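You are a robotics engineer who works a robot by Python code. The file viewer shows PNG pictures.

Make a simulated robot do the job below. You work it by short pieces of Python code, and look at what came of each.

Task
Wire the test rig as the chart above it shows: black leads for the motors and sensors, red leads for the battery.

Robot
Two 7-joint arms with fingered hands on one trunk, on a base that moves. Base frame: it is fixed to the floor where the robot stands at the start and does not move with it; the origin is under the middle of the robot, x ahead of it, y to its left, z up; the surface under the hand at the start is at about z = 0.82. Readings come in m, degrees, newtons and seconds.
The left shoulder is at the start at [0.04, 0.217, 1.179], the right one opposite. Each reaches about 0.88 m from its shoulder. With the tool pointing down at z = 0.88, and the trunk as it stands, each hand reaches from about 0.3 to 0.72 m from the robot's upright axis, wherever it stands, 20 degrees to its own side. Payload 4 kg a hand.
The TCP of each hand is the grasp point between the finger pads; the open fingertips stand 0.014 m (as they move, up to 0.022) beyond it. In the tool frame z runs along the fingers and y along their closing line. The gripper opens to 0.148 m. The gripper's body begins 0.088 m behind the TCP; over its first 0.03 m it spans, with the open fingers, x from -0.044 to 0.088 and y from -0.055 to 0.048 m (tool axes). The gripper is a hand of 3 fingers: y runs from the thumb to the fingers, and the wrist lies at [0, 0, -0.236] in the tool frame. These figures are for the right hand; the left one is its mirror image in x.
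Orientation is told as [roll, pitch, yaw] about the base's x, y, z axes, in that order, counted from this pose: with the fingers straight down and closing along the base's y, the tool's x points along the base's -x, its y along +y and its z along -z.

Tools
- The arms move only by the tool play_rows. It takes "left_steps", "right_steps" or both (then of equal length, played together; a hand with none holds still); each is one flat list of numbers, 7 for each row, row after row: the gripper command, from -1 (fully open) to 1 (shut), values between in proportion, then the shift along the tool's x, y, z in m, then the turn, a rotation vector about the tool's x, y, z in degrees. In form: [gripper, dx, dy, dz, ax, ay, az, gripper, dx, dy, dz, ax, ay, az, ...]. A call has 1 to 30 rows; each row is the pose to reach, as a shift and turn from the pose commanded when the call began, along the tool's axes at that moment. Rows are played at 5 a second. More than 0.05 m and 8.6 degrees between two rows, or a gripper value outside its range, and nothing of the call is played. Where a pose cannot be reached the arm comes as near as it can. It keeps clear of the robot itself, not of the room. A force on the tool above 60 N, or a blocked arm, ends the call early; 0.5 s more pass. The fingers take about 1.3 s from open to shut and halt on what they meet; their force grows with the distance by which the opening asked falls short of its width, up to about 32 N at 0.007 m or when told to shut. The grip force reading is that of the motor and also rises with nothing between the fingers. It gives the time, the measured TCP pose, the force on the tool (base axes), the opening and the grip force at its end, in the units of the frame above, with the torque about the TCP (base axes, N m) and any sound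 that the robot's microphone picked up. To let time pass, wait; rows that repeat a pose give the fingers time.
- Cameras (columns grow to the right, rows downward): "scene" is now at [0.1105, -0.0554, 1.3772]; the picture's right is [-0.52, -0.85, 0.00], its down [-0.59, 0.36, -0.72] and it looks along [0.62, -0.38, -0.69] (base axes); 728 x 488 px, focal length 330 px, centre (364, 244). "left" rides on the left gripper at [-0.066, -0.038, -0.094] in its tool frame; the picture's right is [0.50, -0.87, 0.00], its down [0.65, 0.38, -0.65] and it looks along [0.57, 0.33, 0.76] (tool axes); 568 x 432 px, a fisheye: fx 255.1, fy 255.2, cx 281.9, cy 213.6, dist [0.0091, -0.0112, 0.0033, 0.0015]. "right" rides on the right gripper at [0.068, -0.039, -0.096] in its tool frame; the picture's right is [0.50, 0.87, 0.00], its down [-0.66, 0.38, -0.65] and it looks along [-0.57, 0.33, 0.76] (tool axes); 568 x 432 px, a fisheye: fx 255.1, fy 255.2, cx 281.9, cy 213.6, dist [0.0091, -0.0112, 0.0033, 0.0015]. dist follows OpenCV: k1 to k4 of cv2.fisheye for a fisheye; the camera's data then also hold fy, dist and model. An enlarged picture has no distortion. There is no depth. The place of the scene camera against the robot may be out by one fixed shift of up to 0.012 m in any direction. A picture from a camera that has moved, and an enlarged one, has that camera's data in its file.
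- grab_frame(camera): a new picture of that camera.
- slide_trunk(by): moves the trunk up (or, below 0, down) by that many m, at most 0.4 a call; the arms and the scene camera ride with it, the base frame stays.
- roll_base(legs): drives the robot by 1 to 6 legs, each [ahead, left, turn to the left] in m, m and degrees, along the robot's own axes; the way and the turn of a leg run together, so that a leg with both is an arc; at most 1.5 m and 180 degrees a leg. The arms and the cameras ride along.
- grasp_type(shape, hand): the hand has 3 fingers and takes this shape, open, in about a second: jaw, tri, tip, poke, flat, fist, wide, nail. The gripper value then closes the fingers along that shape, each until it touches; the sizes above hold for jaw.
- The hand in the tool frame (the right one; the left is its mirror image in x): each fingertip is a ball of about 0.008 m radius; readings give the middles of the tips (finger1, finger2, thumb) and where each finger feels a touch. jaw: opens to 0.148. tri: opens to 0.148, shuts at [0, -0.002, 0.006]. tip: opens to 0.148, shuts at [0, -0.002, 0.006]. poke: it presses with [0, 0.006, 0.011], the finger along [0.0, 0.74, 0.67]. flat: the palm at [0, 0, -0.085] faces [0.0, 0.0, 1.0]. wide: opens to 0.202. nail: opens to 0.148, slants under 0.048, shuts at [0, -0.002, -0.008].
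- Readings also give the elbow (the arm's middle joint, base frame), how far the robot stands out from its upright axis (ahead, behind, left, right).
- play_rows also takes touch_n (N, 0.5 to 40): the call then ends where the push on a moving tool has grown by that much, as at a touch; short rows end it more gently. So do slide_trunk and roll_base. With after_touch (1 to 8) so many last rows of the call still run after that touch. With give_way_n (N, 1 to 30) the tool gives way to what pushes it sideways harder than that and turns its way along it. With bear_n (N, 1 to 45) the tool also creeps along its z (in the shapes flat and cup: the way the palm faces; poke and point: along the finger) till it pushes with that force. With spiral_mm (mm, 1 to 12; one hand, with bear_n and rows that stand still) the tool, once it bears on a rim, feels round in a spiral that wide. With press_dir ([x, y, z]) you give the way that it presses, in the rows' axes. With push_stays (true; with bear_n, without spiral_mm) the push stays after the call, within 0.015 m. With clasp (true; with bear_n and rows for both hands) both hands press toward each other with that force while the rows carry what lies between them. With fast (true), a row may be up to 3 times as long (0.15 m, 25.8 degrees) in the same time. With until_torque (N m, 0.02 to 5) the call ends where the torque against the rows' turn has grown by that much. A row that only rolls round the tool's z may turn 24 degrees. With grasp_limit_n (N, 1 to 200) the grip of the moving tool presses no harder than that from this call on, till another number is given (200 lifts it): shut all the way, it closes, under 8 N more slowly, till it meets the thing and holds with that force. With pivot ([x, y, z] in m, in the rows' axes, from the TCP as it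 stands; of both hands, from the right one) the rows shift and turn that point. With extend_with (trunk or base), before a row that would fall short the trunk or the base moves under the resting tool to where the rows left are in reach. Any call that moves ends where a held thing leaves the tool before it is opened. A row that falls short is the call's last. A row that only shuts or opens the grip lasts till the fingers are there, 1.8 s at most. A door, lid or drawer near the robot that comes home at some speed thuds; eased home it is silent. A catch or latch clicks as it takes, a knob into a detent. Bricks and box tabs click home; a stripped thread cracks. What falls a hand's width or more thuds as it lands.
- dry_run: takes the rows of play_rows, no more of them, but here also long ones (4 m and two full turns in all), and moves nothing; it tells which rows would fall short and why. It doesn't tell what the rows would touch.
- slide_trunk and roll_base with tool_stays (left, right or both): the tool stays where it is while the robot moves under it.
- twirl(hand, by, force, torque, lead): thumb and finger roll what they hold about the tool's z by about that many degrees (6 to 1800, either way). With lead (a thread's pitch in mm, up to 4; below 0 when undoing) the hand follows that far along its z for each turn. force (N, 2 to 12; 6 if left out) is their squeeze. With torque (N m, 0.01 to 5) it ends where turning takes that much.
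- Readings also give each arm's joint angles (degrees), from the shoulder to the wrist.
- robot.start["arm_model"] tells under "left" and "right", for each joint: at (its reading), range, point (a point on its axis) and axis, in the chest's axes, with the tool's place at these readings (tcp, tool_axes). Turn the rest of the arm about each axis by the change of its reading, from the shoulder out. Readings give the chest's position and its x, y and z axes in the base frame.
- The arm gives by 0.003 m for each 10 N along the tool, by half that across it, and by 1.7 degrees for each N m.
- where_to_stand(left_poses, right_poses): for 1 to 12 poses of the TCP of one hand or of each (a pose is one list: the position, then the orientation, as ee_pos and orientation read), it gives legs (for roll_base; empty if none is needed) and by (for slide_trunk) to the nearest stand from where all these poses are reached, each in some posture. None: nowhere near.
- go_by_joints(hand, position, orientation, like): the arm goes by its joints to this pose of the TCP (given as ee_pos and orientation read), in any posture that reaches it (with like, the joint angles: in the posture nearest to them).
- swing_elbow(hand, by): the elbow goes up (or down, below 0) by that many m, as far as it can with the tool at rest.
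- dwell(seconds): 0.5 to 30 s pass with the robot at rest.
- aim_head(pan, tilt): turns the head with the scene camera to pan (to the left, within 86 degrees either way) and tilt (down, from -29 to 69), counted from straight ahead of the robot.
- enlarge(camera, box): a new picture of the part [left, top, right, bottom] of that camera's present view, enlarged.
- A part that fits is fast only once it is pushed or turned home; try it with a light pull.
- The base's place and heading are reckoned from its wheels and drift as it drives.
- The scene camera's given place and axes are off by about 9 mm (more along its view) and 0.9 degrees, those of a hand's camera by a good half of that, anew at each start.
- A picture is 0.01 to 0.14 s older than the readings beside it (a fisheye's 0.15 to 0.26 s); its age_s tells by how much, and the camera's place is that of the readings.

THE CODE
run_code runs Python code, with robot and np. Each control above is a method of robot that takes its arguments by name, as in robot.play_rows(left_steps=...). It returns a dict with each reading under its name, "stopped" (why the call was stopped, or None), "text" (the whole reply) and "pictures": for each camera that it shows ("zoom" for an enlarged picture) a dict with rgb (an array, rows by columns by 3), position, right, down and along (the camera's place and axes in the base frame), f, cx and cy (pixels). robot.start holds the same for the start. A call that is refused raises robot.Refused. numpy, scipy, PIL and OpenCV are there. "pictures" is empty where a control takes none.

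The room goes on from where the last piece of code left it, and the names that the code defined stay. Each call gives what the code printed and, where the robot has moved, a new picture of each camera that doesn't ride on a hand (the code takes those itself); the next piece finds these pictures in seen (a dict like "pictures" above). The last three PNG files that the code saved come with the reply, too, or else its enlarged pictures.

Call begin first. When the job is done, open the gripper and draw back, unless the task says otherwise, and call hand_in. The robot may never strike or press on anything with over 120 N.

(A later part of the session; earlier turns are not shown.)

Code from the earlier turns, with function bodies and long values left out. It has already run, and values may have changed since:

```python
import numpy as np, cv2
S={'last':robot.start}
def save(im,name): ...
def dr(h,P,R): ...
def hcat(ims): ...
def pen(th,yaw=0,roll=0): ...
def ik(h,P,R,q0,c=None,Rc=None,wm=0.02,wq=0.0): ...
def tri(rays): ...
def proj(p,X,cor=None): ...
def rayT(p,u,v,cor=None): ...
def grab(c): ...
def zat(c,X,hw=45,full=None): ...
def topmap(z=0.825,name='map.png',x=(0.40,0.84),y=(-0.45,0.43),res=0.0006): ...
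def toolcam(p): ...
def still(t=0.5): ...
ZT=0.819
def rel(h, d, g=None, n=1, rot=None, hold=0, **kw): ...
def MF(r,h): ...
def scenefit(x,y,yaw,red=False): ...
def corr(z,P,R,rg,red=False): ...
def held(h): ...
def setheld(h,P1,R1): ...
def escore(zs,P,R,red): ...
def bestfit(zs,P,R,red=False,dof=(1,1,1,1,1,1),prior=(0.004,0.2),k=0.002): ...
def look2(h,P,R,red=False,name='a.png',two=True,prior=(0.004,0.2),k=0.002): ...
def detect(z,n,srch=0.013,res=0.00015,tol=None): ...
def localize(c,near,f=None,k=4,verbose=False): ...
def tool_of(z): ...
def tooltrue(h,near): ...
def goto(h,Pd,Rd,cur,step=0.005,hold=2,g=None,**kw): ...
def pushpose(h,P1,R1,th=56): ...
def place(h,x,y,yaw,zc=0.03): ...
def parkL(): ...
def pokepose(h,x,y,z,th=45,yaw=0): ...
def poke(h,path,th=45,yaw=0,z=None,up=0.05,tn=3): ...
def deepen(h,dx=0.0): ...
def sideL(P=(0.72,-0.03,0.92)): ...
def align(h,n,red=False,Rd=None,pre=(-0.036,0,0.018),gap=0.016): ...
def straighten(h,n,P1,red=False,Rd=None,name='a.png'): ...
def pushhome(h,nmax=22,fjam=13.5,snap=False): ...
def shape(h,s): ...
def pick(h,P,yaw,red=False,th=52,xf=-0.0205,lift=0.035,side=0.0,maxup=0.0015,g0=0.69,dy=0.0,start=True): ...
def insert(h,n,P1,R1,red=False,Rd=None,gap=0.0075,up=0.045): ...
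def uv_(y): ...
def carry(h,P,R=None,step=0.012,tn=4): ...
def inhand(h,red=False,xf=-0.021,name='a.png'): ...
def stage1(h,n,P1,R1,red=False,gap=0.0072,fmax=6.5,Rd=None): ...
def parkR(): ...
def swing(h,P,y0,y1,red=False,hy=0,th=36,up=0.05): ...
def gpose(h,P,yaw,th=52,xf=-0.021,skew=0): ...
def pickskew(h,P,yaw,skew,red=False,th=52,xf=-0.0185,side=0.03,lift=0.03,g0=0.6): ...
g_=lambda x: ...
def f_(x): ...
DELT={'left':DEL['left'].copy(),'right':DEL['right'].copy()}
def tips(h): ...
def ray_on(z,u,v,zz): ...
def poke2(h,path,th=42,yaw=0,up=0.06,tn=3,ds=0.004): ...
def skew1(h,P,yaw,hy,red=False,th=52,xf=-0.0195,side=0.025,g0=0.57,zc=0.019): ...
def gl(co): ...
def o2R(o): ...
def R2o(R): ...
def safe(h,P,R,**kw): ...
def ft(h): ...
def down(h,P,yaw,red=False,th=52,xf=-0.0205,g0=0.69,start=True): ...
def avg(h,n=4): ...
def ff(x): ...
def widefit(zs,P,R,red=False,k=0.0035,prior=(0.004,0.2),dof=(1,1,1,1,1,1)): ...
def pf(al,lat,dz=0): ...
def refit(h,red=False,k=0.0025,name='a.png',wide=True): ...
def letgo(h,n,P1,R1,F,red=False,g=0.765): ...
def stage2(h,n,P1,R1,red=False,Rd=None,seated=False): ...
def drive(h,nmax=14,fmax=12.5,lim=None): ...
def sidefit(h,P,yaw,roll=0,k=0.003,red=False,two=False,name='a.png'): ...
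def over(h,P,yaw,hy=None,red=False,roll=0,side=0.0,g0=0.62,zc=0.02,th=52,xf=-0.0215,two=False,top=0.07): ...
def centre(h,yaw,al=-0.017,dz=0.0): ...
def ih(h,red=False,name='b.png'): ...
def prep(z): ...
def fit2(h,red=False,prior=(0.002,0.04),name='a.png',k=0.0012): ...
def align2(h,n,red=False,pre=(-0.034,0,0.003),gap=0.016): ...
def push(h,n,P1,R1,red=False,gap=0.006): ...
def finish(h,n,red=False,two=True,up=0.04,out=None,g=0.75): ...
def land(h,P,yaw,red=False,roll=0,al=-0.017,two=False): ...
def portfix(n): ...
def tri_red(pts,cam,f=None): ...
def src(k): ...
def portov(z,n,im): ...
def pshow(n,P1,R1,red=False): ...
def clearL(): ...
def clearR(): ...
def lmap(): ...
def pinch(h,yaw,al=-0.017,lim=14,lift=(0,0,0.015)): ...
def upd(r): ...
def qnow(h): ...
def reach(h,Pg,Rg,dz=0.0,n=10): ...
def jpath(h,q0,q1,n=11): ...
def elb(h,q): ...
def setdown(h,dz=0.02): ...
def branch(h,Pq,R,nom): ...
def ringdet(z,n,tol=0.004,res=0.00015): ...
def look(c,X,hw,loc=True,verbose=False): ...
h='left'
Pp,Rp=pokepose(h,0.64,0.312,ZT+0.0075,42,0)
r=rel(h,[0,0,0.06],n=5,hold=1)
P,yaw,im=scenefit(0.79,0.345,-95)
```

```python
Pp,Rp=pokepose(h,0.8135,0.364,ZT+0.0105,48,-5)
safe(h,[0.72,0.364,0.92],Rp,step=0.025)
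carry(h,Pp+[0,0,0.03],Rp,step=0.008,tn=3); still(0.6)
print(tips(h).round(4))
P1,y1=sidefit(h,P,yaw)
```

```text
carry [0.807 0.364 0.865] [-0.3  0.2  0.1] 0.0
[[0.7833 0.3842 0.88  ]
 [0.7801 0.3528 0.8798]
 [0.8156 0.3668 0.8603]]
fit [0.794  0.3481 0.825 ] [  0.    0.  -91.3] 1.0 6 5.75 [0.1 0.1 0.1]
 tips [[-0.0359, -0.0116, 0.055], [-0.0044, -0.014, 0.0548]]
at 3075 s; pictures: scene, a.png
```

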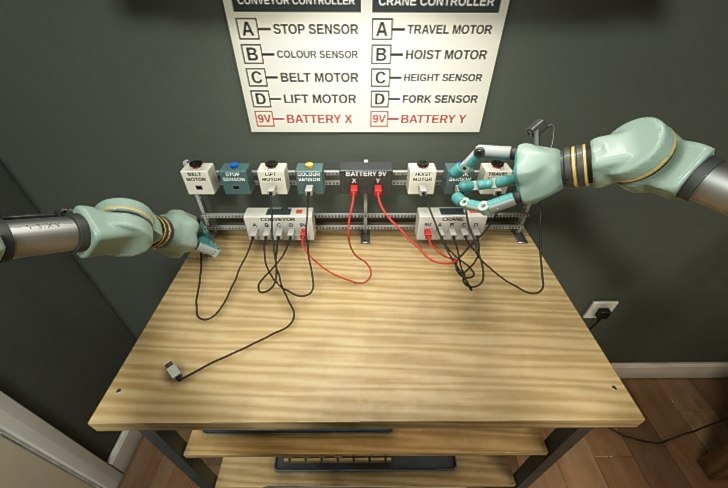

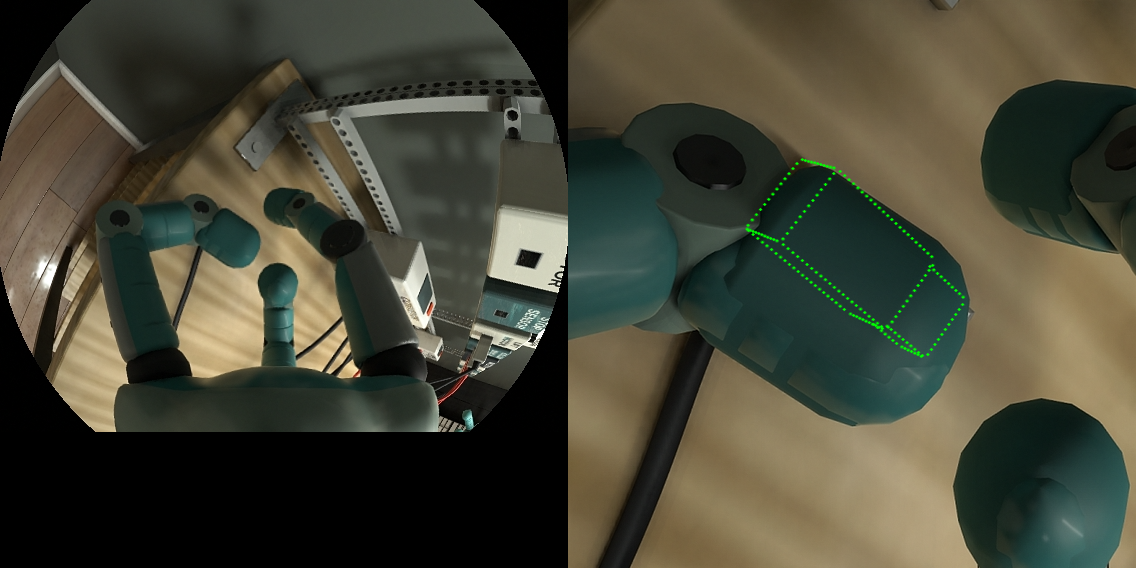

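```python
t=tips(h)[2]
r=rel(h,np.array([0.8135,0.364,ZT+0.0115])-t,n=9,touch_n=2); still(); print(r['stopped'],tips(h).round(4),MF(S['last'],h).round(1))
if not r['stopped']:
    path=[(0.8135,0.364),(0.807,0.366),(0.795,0.368),(0.780,0.365),(0.768,0.356)]
    for a_,b_ in zip(path[:-1],path[1:]):
        d=np.r_[np.array(b_)-a_,0]; r=rel(h,d,n=int(np.ceil(np.linalg.norm(d)/0.004)),touch_n=3)
        if r['stopped']: break
    still(); print(MF(S['last'],h).round(1),tips(h)[2].round(4))
    save(hcat([grab(h)['rgb'],look(h,tips(h)[2],90,loc=False)['rgb']]),'a.png')
```

```text
None [[0.7825 0.381  0.8489]
 [0.7794 0.3496 0.8487]
 [0.8149 0.3636 0.8293]] [-0.4 -0.1 -0.4]
[-0.1 -0.1 -0.2] [0.7679 0.3538 0.8278]
at 3083 s; pictures: scene, a.png
```

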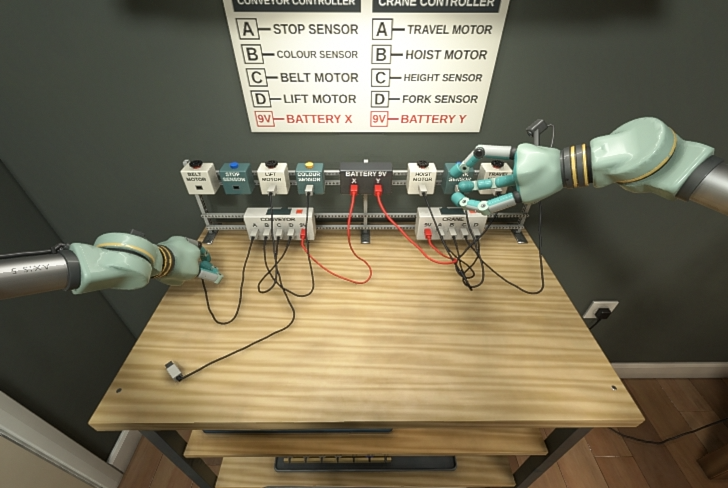

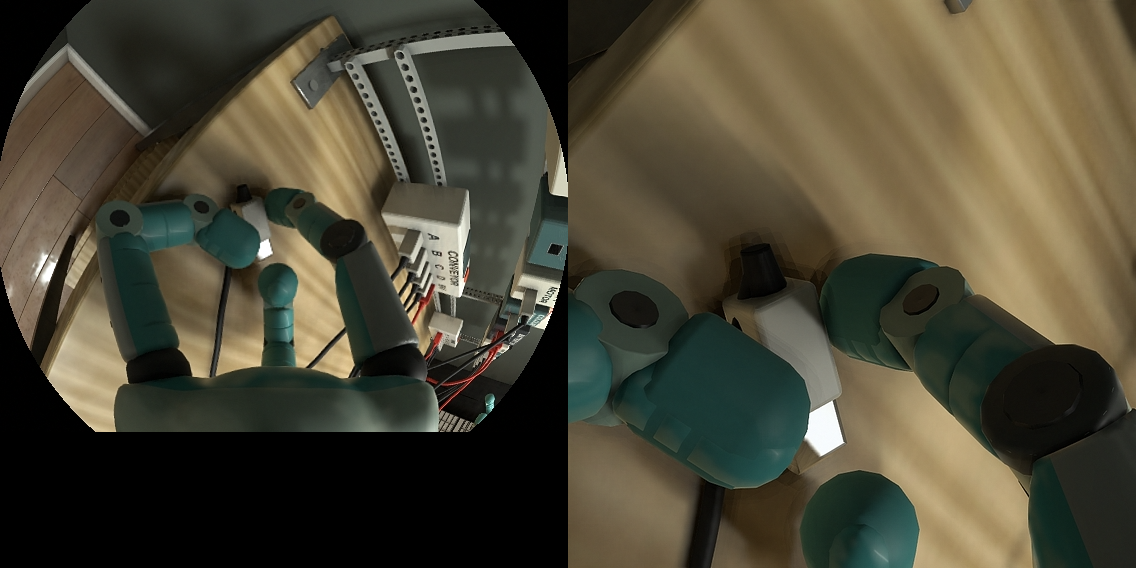

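```python
rel(h,[0.004,0,0.001],n=2); rel(h,[0,0,0.06],n=5,hold=1)
safe(h,[0.66,0.42,0.97],pen(50,-10),step=0.025); still(0.5)
im=topmap(y=(0.10,0.43),x=(0.45,0.86),res=0.0005)
za=zat('scene',np.array([0.75,0.345,0.826]),22); zl=look('left',np.array([0.75,0.345,0.826]),50,loc=False)
save(hcat([za['rgb'],zl['rgb']]),'a.png')
```

```text
at 3087 s; pictures: scene, map.png, a.png
```

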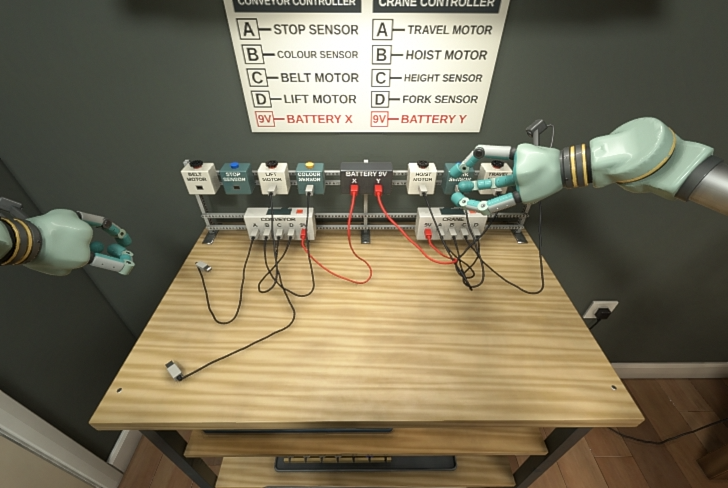

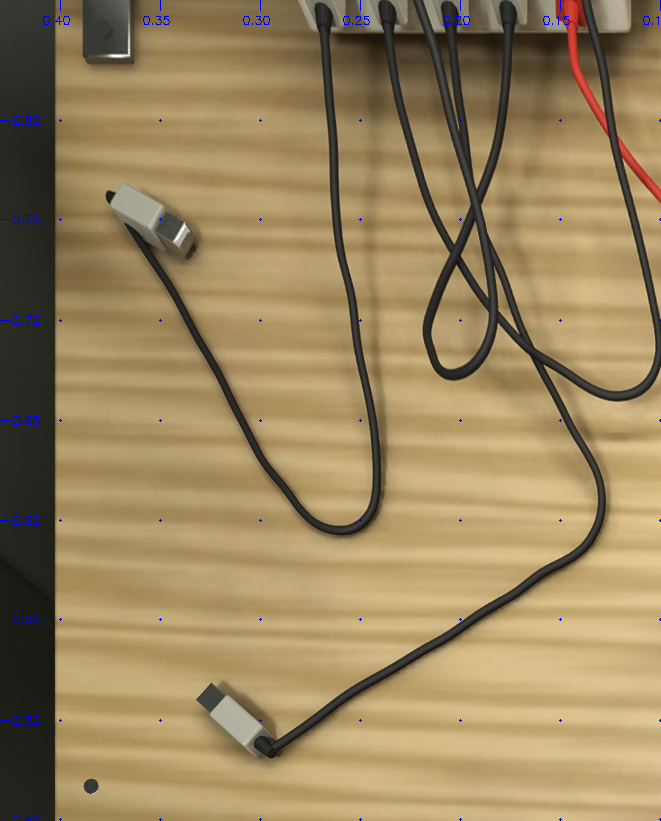

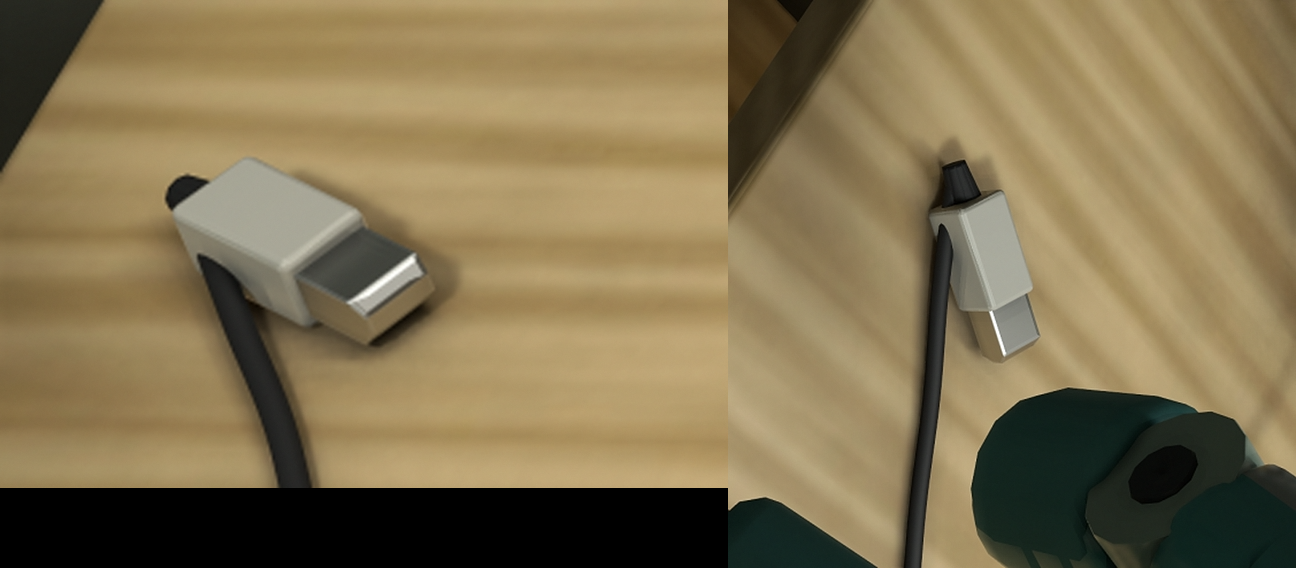

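```python
r=poke2(h,[(0.672,0.297),(0.648,0.330),(0.625,0.340),(0.60,0.342)],th=42,yaw=0,ds=0.004,tn=2.5)
print(r['stopped']); still(0.5); save(grab(h)['rgb'],'a.png')
```

```text
STOP stopped in row 11 (left hand): the force on the tool changed by as much as was asked; the commanded pose now lies on the row's line, as far along as the tool got
down [-0.0005  0.0006 -0.0017] [-1.   0.6  2.9]
[-0.1 -0.3  0.9] 0.001
None
at 3103 s; pictures: scene, a.png
```

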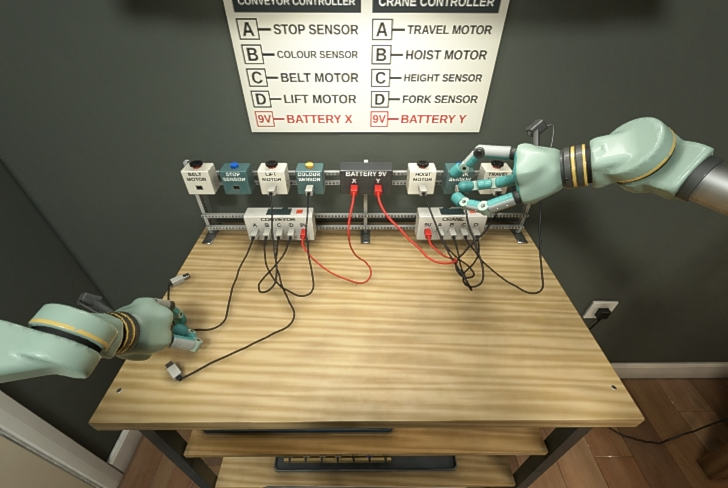

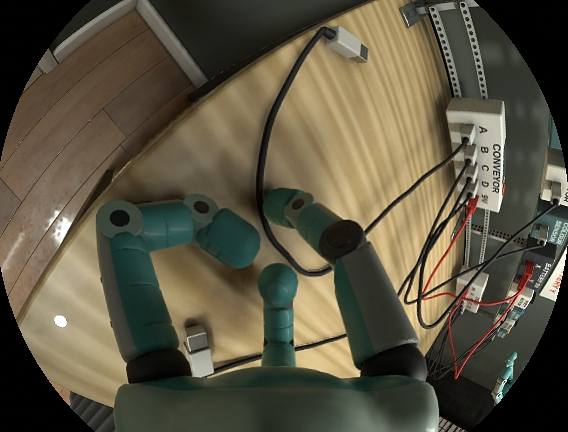

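```python
r=rel(h,[-0.03,-0.008,0],n=8,touch_n=2.5); print(r['stopped'],MF(r,h).round(1)); still(0.5); save(grab(h)['rgb'],'a.png')
im=topmap(y=(0.10,0.43),x=(0.45,0.86),res=0.0005)
```

```text
None [-0.3 -0.   0.4]
at 3107 s; pictures: scene, a.png, map.png
```

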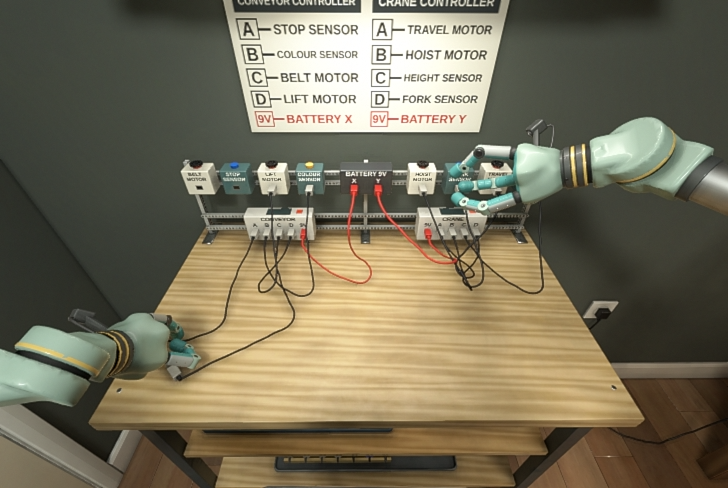

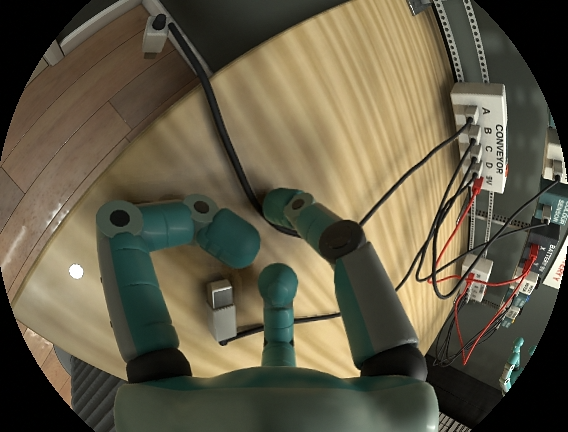

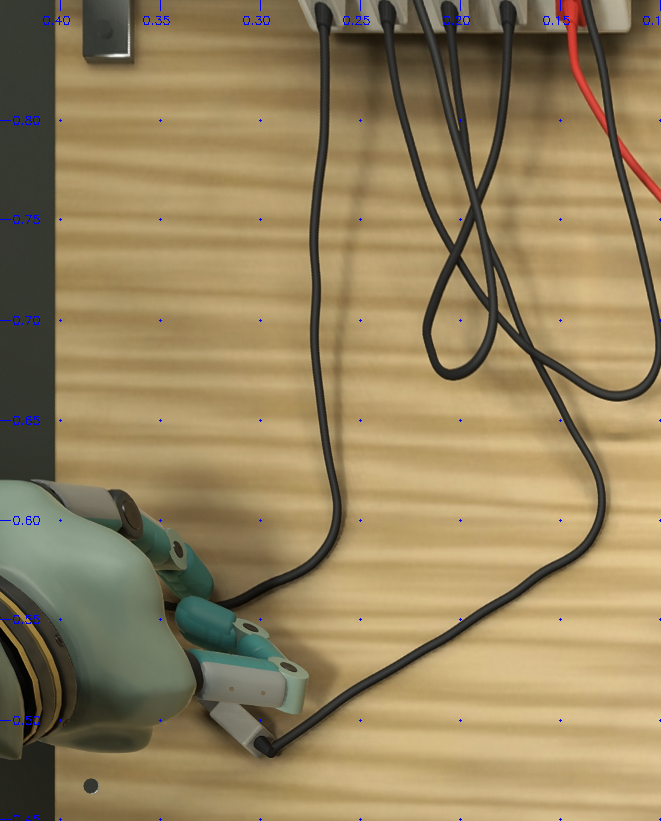

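```python
f0=grab(h)
rel(h,[0.004,0,0.002],n=2); rel(h,[0,0,0.05],n=6,hold=1); still(0.5)
f1=grab(h)
safe(h,[0.52,0.36,1.0],pen(42,0),step=0.02); still(0.5)
f2=grab(h)
save(hcat([f1['rgb'],f2['rgb']]),'a.png')
im=topmap(y=(0.10,0.50),x=(0.45,0.86),res=0.0005)
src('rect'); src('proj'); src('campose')
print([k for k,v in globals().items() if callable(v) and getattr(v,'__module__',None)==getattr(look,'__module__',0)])
```

```text
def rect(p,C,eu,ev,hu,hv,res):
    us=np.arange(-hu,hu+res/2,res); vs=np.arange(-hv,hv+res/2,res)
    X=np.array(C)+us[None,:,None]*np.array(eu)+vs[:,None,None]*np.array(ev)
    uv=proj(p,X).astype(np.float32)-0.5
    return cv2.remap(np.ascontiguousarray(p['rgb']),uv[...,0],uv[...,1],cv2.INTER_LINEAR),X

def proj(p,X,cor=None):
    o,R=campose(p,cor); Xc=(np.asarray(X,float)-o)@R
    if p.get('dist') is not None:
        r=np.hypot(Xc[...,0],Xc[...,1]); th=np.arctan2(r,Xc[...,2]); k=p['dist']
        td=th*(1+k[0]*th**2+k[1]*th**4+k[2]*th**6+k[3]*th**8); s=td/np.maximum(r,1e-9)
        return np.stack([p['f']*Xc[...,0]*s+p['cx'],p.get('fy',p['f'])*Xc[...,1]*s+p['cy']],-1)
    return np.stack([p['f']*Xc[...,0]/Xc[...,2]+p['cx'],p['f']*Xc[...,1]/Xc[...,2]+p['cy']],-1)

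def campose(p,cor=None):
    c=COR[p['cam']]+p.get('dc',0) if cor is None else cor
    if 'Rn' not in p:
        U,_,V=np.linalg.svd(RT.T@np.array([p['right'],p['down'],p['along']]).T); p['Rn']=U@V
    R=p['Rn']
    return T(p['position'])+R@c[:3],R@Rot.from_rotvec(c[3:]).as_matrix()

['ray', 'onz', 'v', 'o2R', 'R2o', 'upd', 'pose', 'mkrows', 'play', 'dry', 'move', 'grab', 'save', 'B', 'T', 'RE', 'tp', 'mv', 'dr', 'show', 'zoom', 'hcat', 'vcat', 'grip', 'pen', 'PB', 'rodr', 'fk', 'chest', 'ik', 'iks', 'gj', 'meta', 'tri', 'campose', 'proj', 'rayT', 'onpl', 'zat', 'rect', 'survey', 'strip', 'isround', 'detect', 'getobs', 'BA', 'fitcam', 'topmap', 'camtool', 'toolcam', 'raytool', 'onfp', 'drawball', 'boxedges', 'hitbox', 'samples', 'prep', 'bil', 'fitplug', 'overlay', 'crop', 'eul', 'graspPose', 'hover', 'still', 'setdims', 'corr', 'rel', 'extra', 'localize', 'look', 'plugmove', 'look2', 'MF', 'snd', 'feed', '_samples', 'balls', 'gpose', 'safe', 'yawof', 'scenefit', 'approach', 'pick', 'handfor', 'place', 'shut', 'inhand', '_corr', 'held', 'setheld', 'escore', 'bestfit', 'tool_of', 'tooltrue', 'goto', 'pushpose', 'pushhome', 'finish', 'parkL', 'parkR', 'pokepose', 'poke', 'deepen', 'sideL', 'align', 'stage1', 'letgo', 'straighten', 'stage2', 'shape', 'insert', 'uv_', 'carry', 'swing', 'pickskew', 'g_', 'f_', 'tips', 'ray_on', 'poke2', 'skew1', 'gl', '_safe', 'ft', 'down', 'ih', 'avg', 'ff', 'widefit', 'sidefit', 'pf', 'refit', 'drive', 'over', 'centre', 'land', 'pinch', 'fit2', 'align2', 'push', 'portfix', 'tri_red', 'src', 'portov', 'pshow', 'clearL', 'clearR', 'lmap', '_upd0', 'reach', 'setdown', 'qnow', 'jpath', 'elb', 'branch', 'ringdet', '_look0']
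at 3113 s; pictures: scene, a.png, map.png
```

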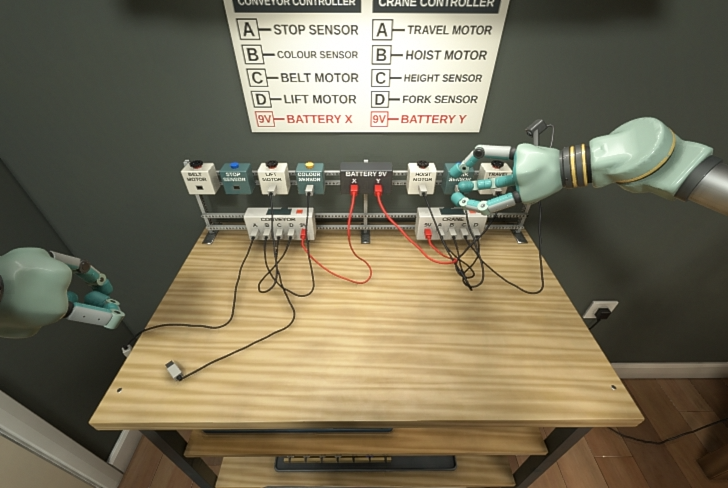

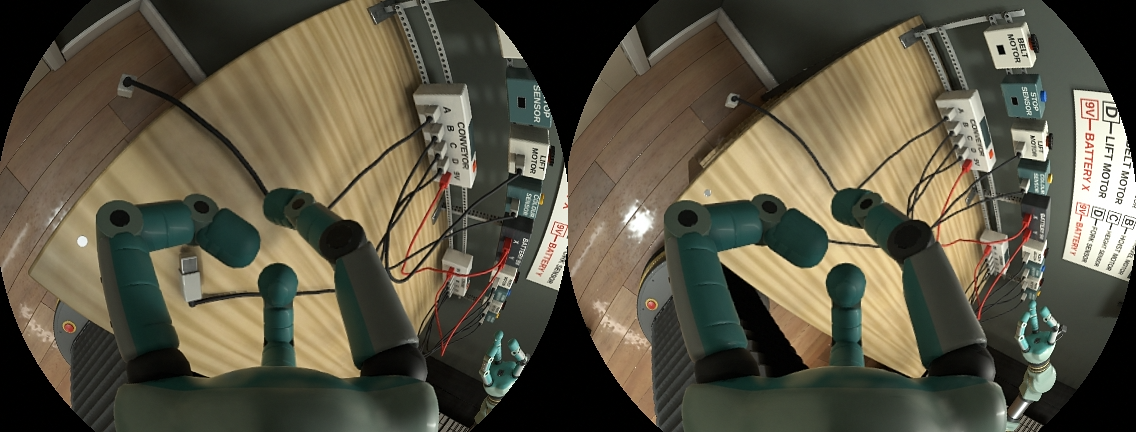

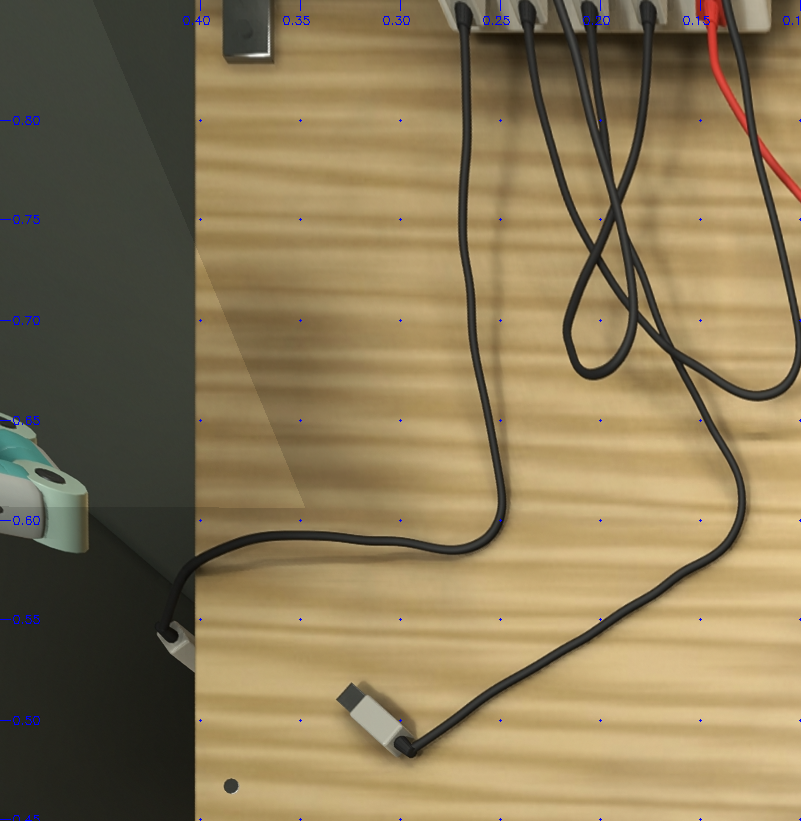

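```python
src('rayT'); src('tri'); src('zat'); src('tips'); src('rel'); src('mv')
X0=np.array([0.58,0.385,0.82])
zs_=zat('scene',X0,50); zl=look('left',X0,90,loc=False)
save(hcat([zs_['rgb'],zl['rgb']]),'a.png'); print(zs_['rgb'].shape,zl['rgb'].shape)
```

```text
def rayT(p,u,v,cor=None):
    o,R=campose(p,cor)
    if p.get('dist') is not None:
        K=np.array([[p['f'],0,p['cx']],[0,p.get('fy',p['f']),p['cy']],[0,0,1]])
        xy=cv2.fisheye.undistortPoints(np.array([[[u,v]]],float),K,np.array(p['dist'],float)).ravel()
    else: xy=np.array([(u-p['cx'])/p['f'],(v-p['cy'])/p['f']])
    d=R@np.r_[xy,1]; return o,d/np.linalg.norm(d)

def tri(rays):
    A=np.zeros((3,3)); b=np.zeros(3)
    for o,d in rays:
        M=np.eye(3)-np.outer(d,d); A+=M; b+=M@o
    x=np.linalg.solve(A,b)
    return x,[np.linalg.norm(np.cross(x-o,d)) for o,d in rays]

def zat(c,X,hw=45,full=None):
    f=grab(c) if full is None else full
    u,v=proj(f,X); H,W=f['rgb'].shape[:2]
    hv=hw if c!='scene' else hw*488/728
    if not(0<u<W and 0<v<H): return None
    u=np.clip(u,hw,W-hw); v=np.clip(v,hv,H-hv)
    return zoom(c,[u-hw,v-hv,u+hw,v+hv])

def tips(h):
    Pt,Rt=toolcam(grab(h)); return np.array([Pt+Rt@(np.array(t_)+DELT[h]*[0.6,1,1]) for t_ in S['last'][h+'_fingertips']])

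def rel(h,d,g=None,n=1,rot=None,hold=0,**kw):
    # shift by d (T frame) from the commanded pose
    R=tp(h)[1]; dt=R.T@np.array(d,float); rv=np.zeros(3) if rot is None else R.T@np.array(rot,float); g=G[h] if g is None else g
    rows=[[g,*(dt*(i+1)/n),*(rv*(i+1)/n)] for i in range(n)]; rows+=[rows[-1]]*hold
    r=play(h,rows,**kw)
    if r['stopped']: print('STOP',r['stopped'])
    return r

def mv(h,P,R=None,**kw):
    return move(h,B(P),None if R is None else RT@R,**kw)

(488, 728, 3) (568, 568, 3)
at 3113 s; pictures: a.png
```

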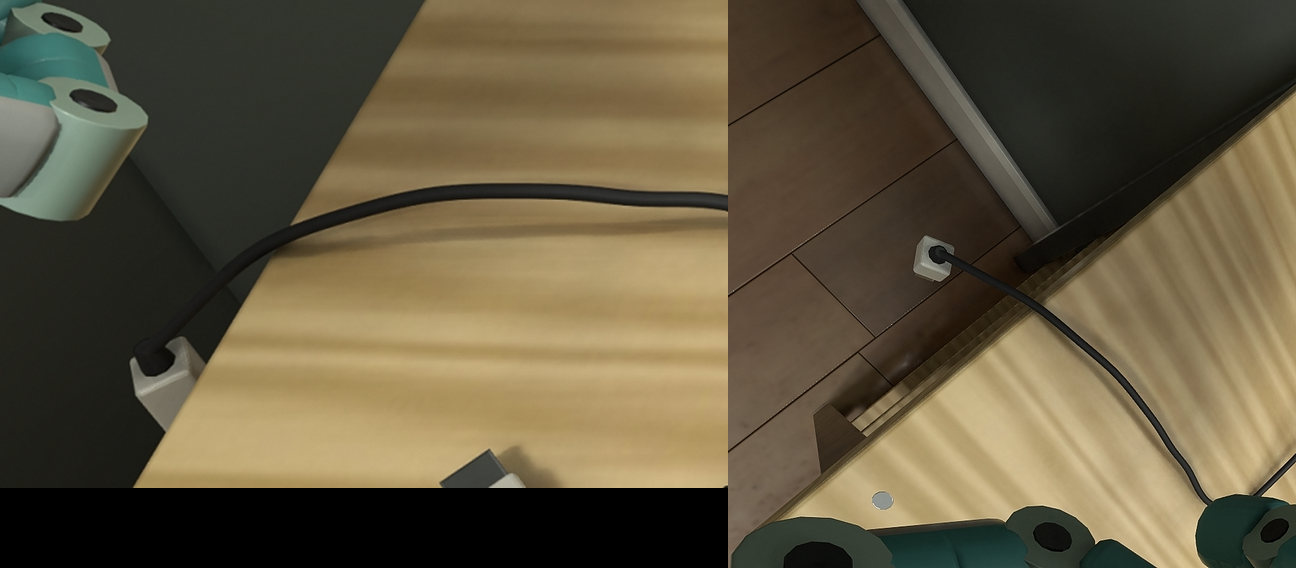

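```python
from scipy.interpolate import splprep, splev
def curve(pts,n=400):
    pts=np.array(pts,float); tck,_=splprep(pts.T,s=0,k=2); return np.array(splev(np.linspace(0,1,n),tck)).T
def tricurve(za,pa,zb,pb):
    rb=[rayT(zb,*p) for p in curve(pb)]; out=[]
    for p in pa:
        ra=rayT(za,*p); res=[tri([ra,r_]) for r_ in rb]; i=np.argmin([e[0] for x,e in res]); out.append(res[i][0]); print(p,res[i][0].round(4),round(res[i][1][0],4))
    return np.array(out)
pa=[(150,350),(200,299),(250,253),(290,234),(350,214),(410,197),(480,190),(560,192),(640,198),(720,201)]
pb=[(938-728,254),(980-728,273),(1030-728,301),(1070-728,333),(1115-728,373),(1150-728,415),(1185-728,462),(1206-728,498)]
CAB=tricurve(zs_,pa,zl,pb)
```

```text
(150, 350) [0.569  0.4474 0.7897] 0.0
(200, 299) [0.575  0.4315 0.8035] 0.0
(250, 253) [0.5795 0.4151 0.817 ] 0.0
(290, 234) [0.5815 0.4036 0.8224] 0.0
(350, 214) [0.5842 0.3878 0.8269] 0.0
(410, 197) [0.5865 0.372  0.8309] 0.0
(480, 190) [0.5881 0.3547 0.8316] 0.0
(560, 192) [0.5898 0.3362 0.8283] 0.0
(640, 198) [0.5926 0.3189 0.8218] 0.0
(720, 201) [0.5923 0.2984 0.8208] 0.0
at 3113 s; pictures: none, as the robot has not moved
```

```python
shape(h,'jaw')
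XC=np.array([0.5862,0.374,0.8305])
Rg=pen(30,8)
Pg=XC-Rg@(np.array([0,-0.002,0.005])+DELT[h]*[0.6,1,1])
print(Pg, dr(h,Pg,Rg))
print([ (j['range']) for j in robot.start['arm_model']['left']['joints']] if 'joints' in robot.start['arm_model']['left'] else robot.start['arm_model']['left'].keys())
for P_,R_ in [(Pg,Rg),(Pg+[0,0,0.1],Rg),([0.60,0.29,0.93],pen(30,-50)),([0.58,0.27,0.84],pen(30,-50))]:
    print(ik(h,np.array(P_),R_,qnow(h)))
```

```text
[0.58083863 0.37180372 0.83643694] every row is in reach
left fingertips at the last pose, as now bent (base frame): [[0.674, 0.16, 0.825], [0.665, 0.122, 0.825], [0.699, 0.135, 0.842]]
dict_keys(['at', 'range', 'point', 'axis', 'slides', 'tcp', 'tool_axes', 'ax', 'pt', 'rg', 'Rt'])
(array([ 55.12068717,  68.15766374, -66.99976375, 118.20200443,
        72.94857597, -85.11899637, -93.73404987]), np.float64(4.919814888645215e-05), np.float64(25.797995573130223), array([0.2595299 , 0.54445409, 1.06142925]))
(array([ 75.07252685,  70.59389724, -72.41091679, 121.42466579,
        90.78053932, -95.90539666, -91.16052743]), np.float64(6.828937203299497e-05), np.float64(22.57533420807742), array([0.26610188, 0.55072786, 1.11471608]))
(array([  50.5311806 ,   56.57596516,  -34.88042294,  106.13193509,
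        112.95914628, -102.86158204, -159.94101692]), np.float64(0.00024532207467508493), np.float64(12.058983081620966), array([0.30179664, 0.5103494 , 1.02626046]))
(array([  55.35879797,   63.35596276,  -62.95467981,  109.51945173,
         98.10167687,  -71.69579318, -167.74402805]), np.float64(0.0003721564488772168), np.float64(4.255971954891493), array([0.28225297, 0.52979806, 1.04874946]))
at 3117 s; pictures: scene
```

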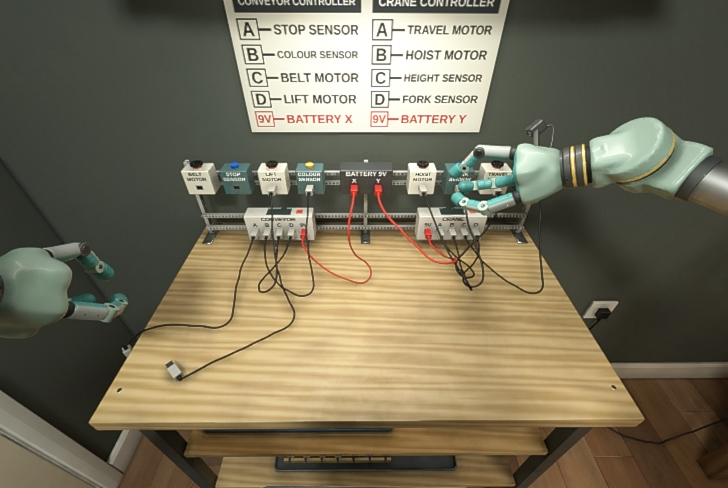

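```python
Rg=pen(20,8)
Pg=XC-Rg@(np.array([0,-0.002,0.005])+DELT[h]*[0.6,1,1])
safe(h,Pg+[0,0,0.08],Rg,g=0.72,step=0.02); still(0.5); print(qnow(h))
r=goto(h,Pg+[0,0,0.022],Rg,toolcam(grab(h)),step=0.008,hold=1); still(0.5)
print(tips(h).round(4),S['last']['left_width'])
z=look(h,XC,80,loc=False); im=np.ascontiguousarray(z['rgb'].copy())
for u,v_ in proj(z,CAB): cv2.circle(im,(int(u),int(v_)),3,(0,255,0),-1)
save(hcat([grab(h)['rgb'],im]),'a.png')
```

```text
[ 110.6   66.1 -117.1  113.4   99.6  -80.5  -98.2]
[[0.5734 0.3876 0.8486]
 [0.5777 0.3556 0.8476]
 [0.6016 0.376  0.8576]] 0.0194
at 3123 s; pictures: scene, a.png
```

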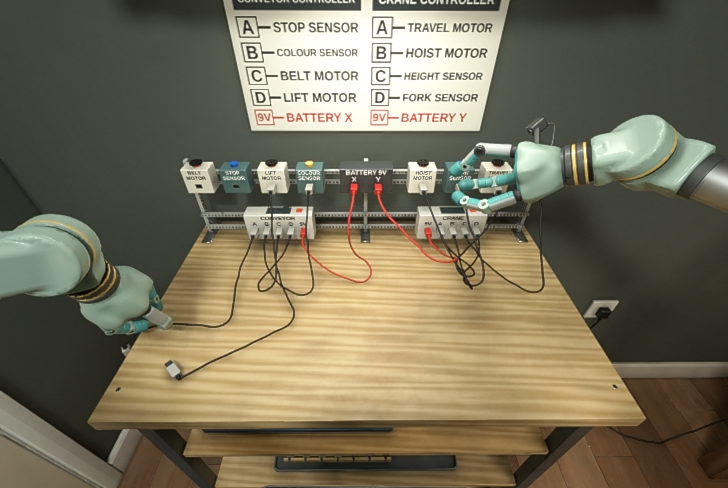

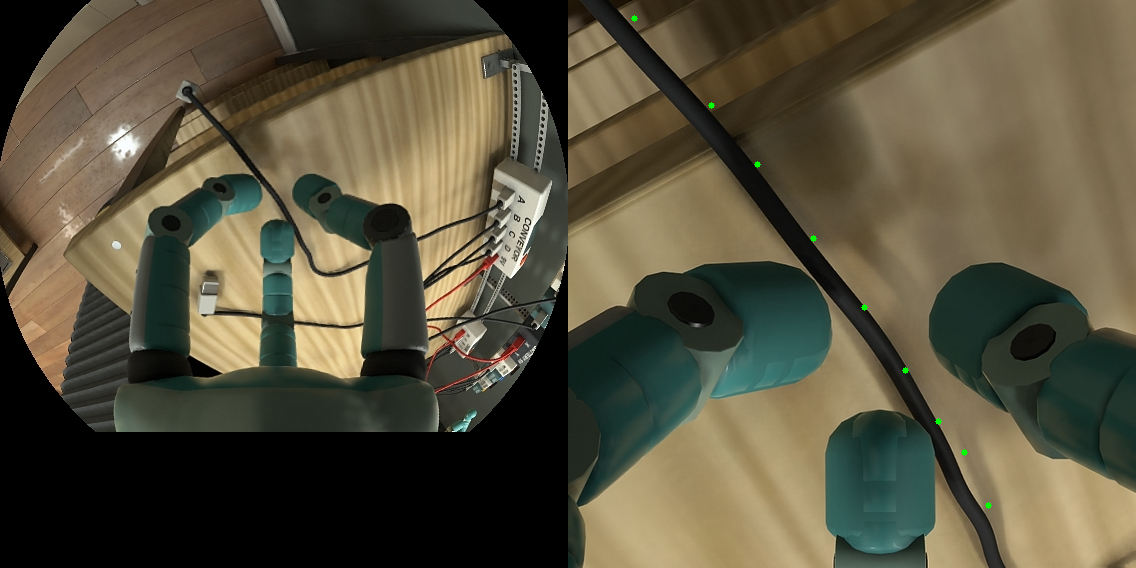

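```python
rel(h,[-0.0035,0,0],n=1,hold=1)
r=rel(h,[0,0,-0.0215],n=8,touch_n=1.5); still(); print(tips(h).round(4),ft(h))
rel(h,[0.002,0,0],g=0.85,hold=4,grasp_limit_n=7); print(ft(h))
rel(h,[0,0,0],g=0.95,hold=4,grasp_limit_n=7); print(ft(h))
rel(h,[0,0,0],g=1.0,hold=5,grasp_limit_n=7); print(ft(h))
save(hcat([grab(h)['rgb'],look(h,XC,60,loc=False)['rgb']]),'a.png')
```

```text
STOP stopped in row 8 (left hand): the force on the tool changed by as much as was asked; the commanded pose now lies on the row's line, as far along as the tool got
[[0.5707 0.3876 0.8261]
 [0.5749 0.3556 0.8251]
 [0.5989 0.376  0.8351]] w 0.0200 f 0.1 r=[0.0177 0.0192 0.0191] z=[0.0057 0.0067 0.0063] F=[0.1 0.5 0.8] touch=[[-0.0123, 0.0126, 0.0151], [0.0117, 0.0131, 0.015], None]
w 0.0107 f 2.6 r=[0.0089 0.0091 0.0108] z=[0.004  0.0048 0.0051] F=[-0.2  0.1 -0.2] touch=None
w 0.0077 f 7.0 r=[0.0089 0.0091 0.0101] z=[0.004  0.0038 0.0047] F=[0.2 0.1 0.2] touch=None
w 0.0076 f 6.9 r=[0.0089 0.0091 0.0101] z=[0.004  0.0038 0.0047] F=[-0.4  0.2  0.1] touch=None
at 3132 s; pictures: scene, a.png
```

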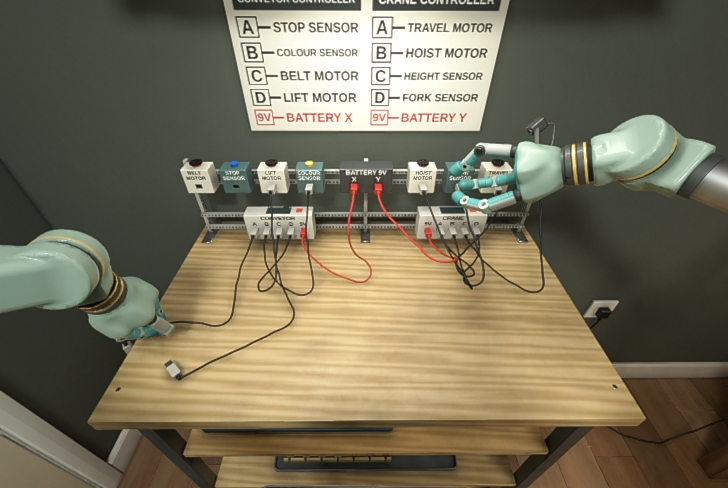

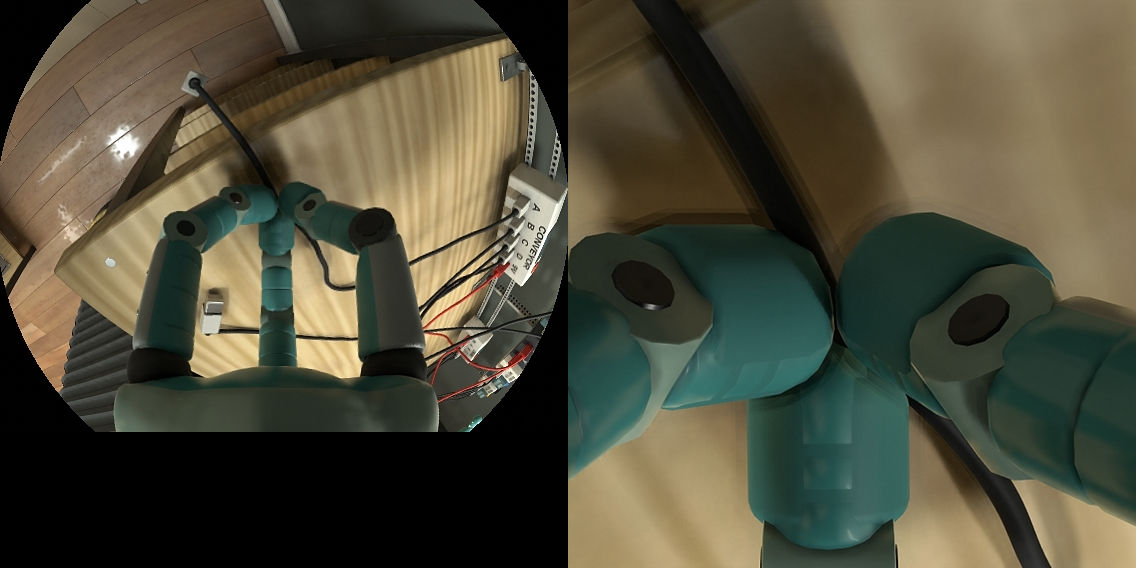

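```python
rel(h,[0,0,0.002],g=0.68,hold=4,grasp_limit_n=200); rel(h,[0,0,0.035],n=5,hold=1); still(0.5)
fa=look(h,XC,90,loc=False)
Rg=pen(3,8); XC2=np.array([0.587,0.358,0.831])
Pg=XC2-Rg@(np.array([0,-0.002,0.005])+DELT[h]*[0.6,1,1])
print(dr(h,Pg+[0,0,0.04],Rg)); print(dr(h,Pg+[0,0,0.11],Rg)); print(robot.start['arm_model']['left']['range'])
im=np.ascontiguousarray(fa['rgb'].copy())
for u,v_ in proj(fa,CAB): cv2.circle(im,(int(u),int(v_)),3,(0,255,0),-1)
save(hcat([grab(h)['rgb'],im]),'a.png')
```

```text
every row is in reach
left fingertips at the last pose, as now bent (base frame): [[0.668, 0.142, 0.873], [0.66, 0.109, 0.873], [0.693, 0.119, 0.874]]
every row is in reach
left fingertips at the last pose, as now bent (base frame): [[0.668, 0.142, 0.943], [0.66, 0.109, 0.943], [0.693, 0.119, 0.944]]
[[-66.0, 170.0], [-23.0, 147.0], [-147.0, 147.0], [2.0, 144.0], [-164.0, 164.0], [-164.0, 164.0], [-172.0, 172.0]]
at 3136 s; pictures: scene, a.png
```

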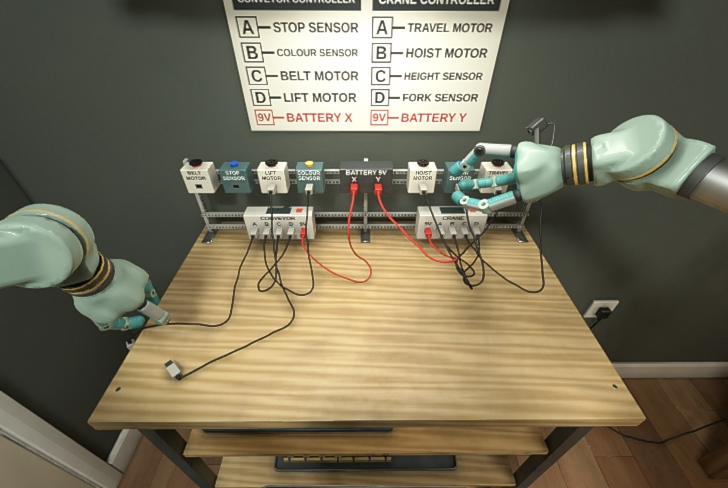

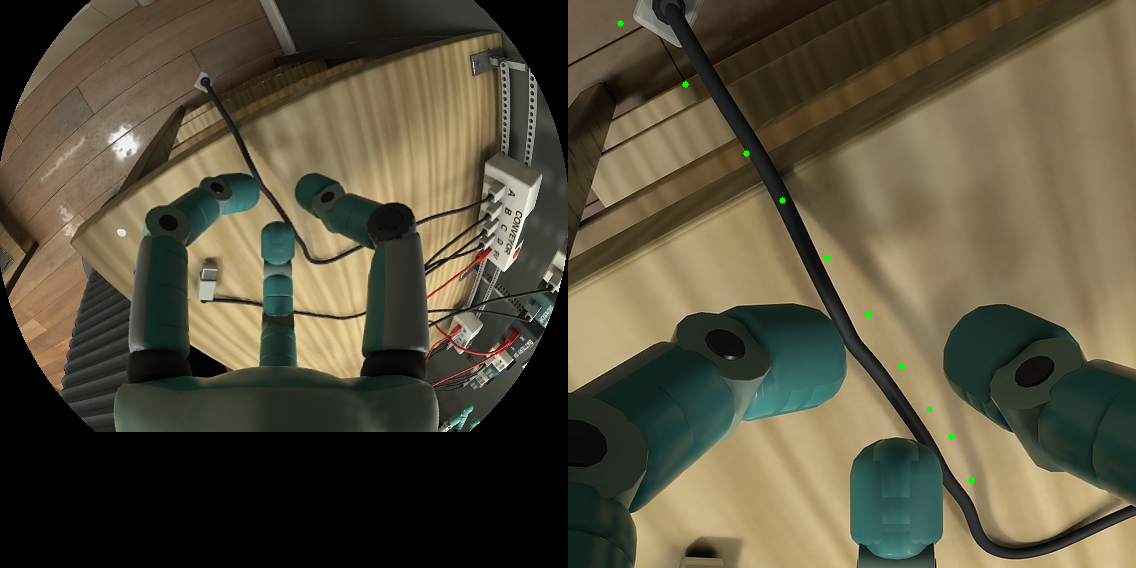

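```python
Rg=pen(3,3)
safe(h,[0.585,0.432,0.89],Rg,step=0.012); still(0.6); print(qnow(h))
X0=np.array([0.578,0.425,0.805])
zs_=zat('scene',X0,30); zl=look('left',X0,70,loc=False)
save(hcat([zs_['rgb'],zl['rgb']]),'a.png'); save(grab(h)['rgb'],'b.png')
```

```text
[ 105.6   62.1 -115.8   89.5  122.6  -90.2 -123.6]
at 3138 s; pictures: scene, a.png, b.png
```

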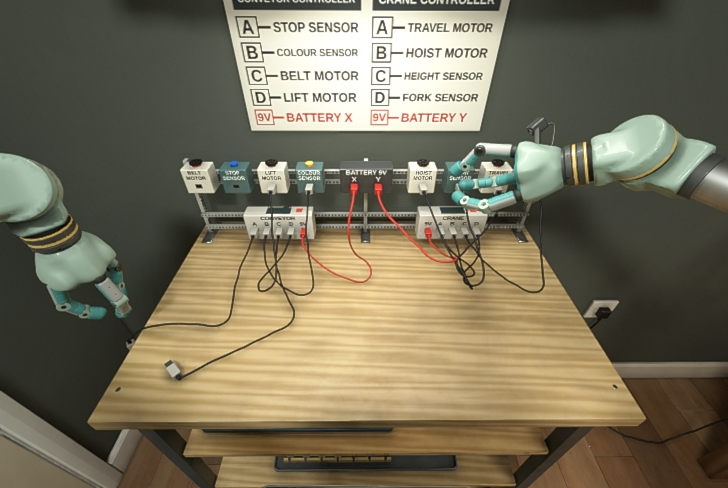

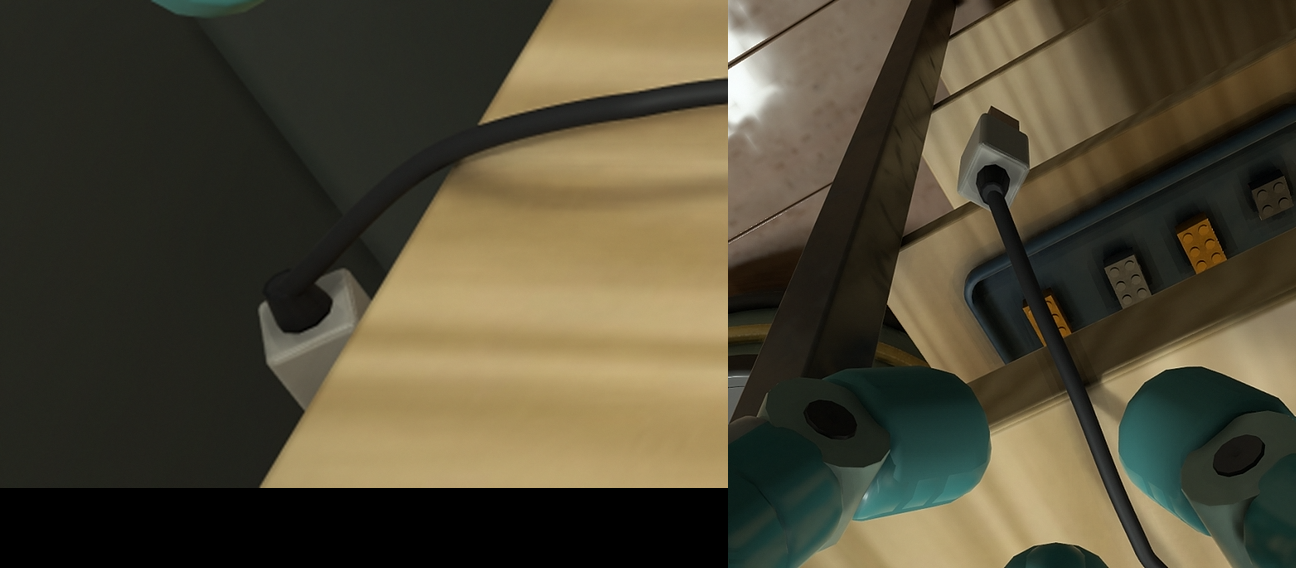

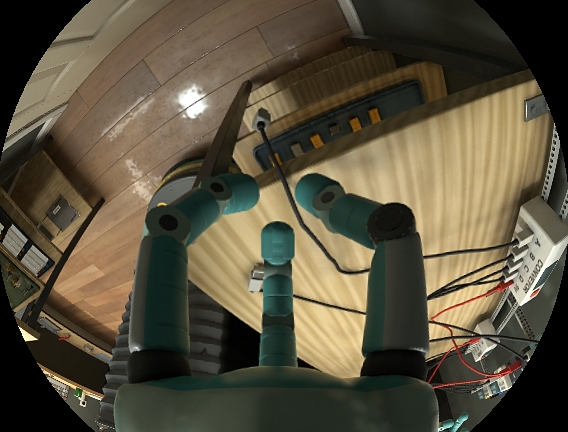

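```python
pa=[(288,290),(330,245),(380,200),(430,161),(480,138),(560,117),(650,103),(720,92)]
pb=[(990-728,190),(1010-728,243),(1035-728,300),(1060-728,352),(1078-728,395),(1100-728,450),(1122-728,502),(1145-728,552)]
CAB=tricurve(zs_,pa,zl,pb)
print(tips(h).round(4))
# table edge from the left view
for p in [(1000-728,432),(1078-728,395),(1200-728,339)]:
    o,d=rayT(zl,*p); print((o+d*(ZT-o[2])/d[2]).round(4))
```

```text
(288, 290) [0.5818 0.4464 0.7874] 0.0002
(330, 245) [0.582 0.435 0.799] 0.0
(380, 200) [0.5827 0.4228 0.8098] 0.0
(430, 161) [0.5833 0.4115 0.8189] 0.0
(480, 138) [0.5829 0.4009 0.8254] 0.0
(560, 117) [0.5821 0.3859 0.8316] 0.0
(650, 103) [0.5815 0.3706 0.8356] 0.0002
(720, 92) [0.583  0.3649 0.8318] 0.0035
[[0.5765 0.4487 0.8806]
 [0.5782 0.4138 0.8812]
 [0.6074 0.4335 0.8824]]
[0.5625 0.4064 0.819 ]
[0.5827 0.4068 0.819 ]
[0.6122 0.4069 0.819 ]
at 3138 s; pictures: none, as the robot has not moved
```

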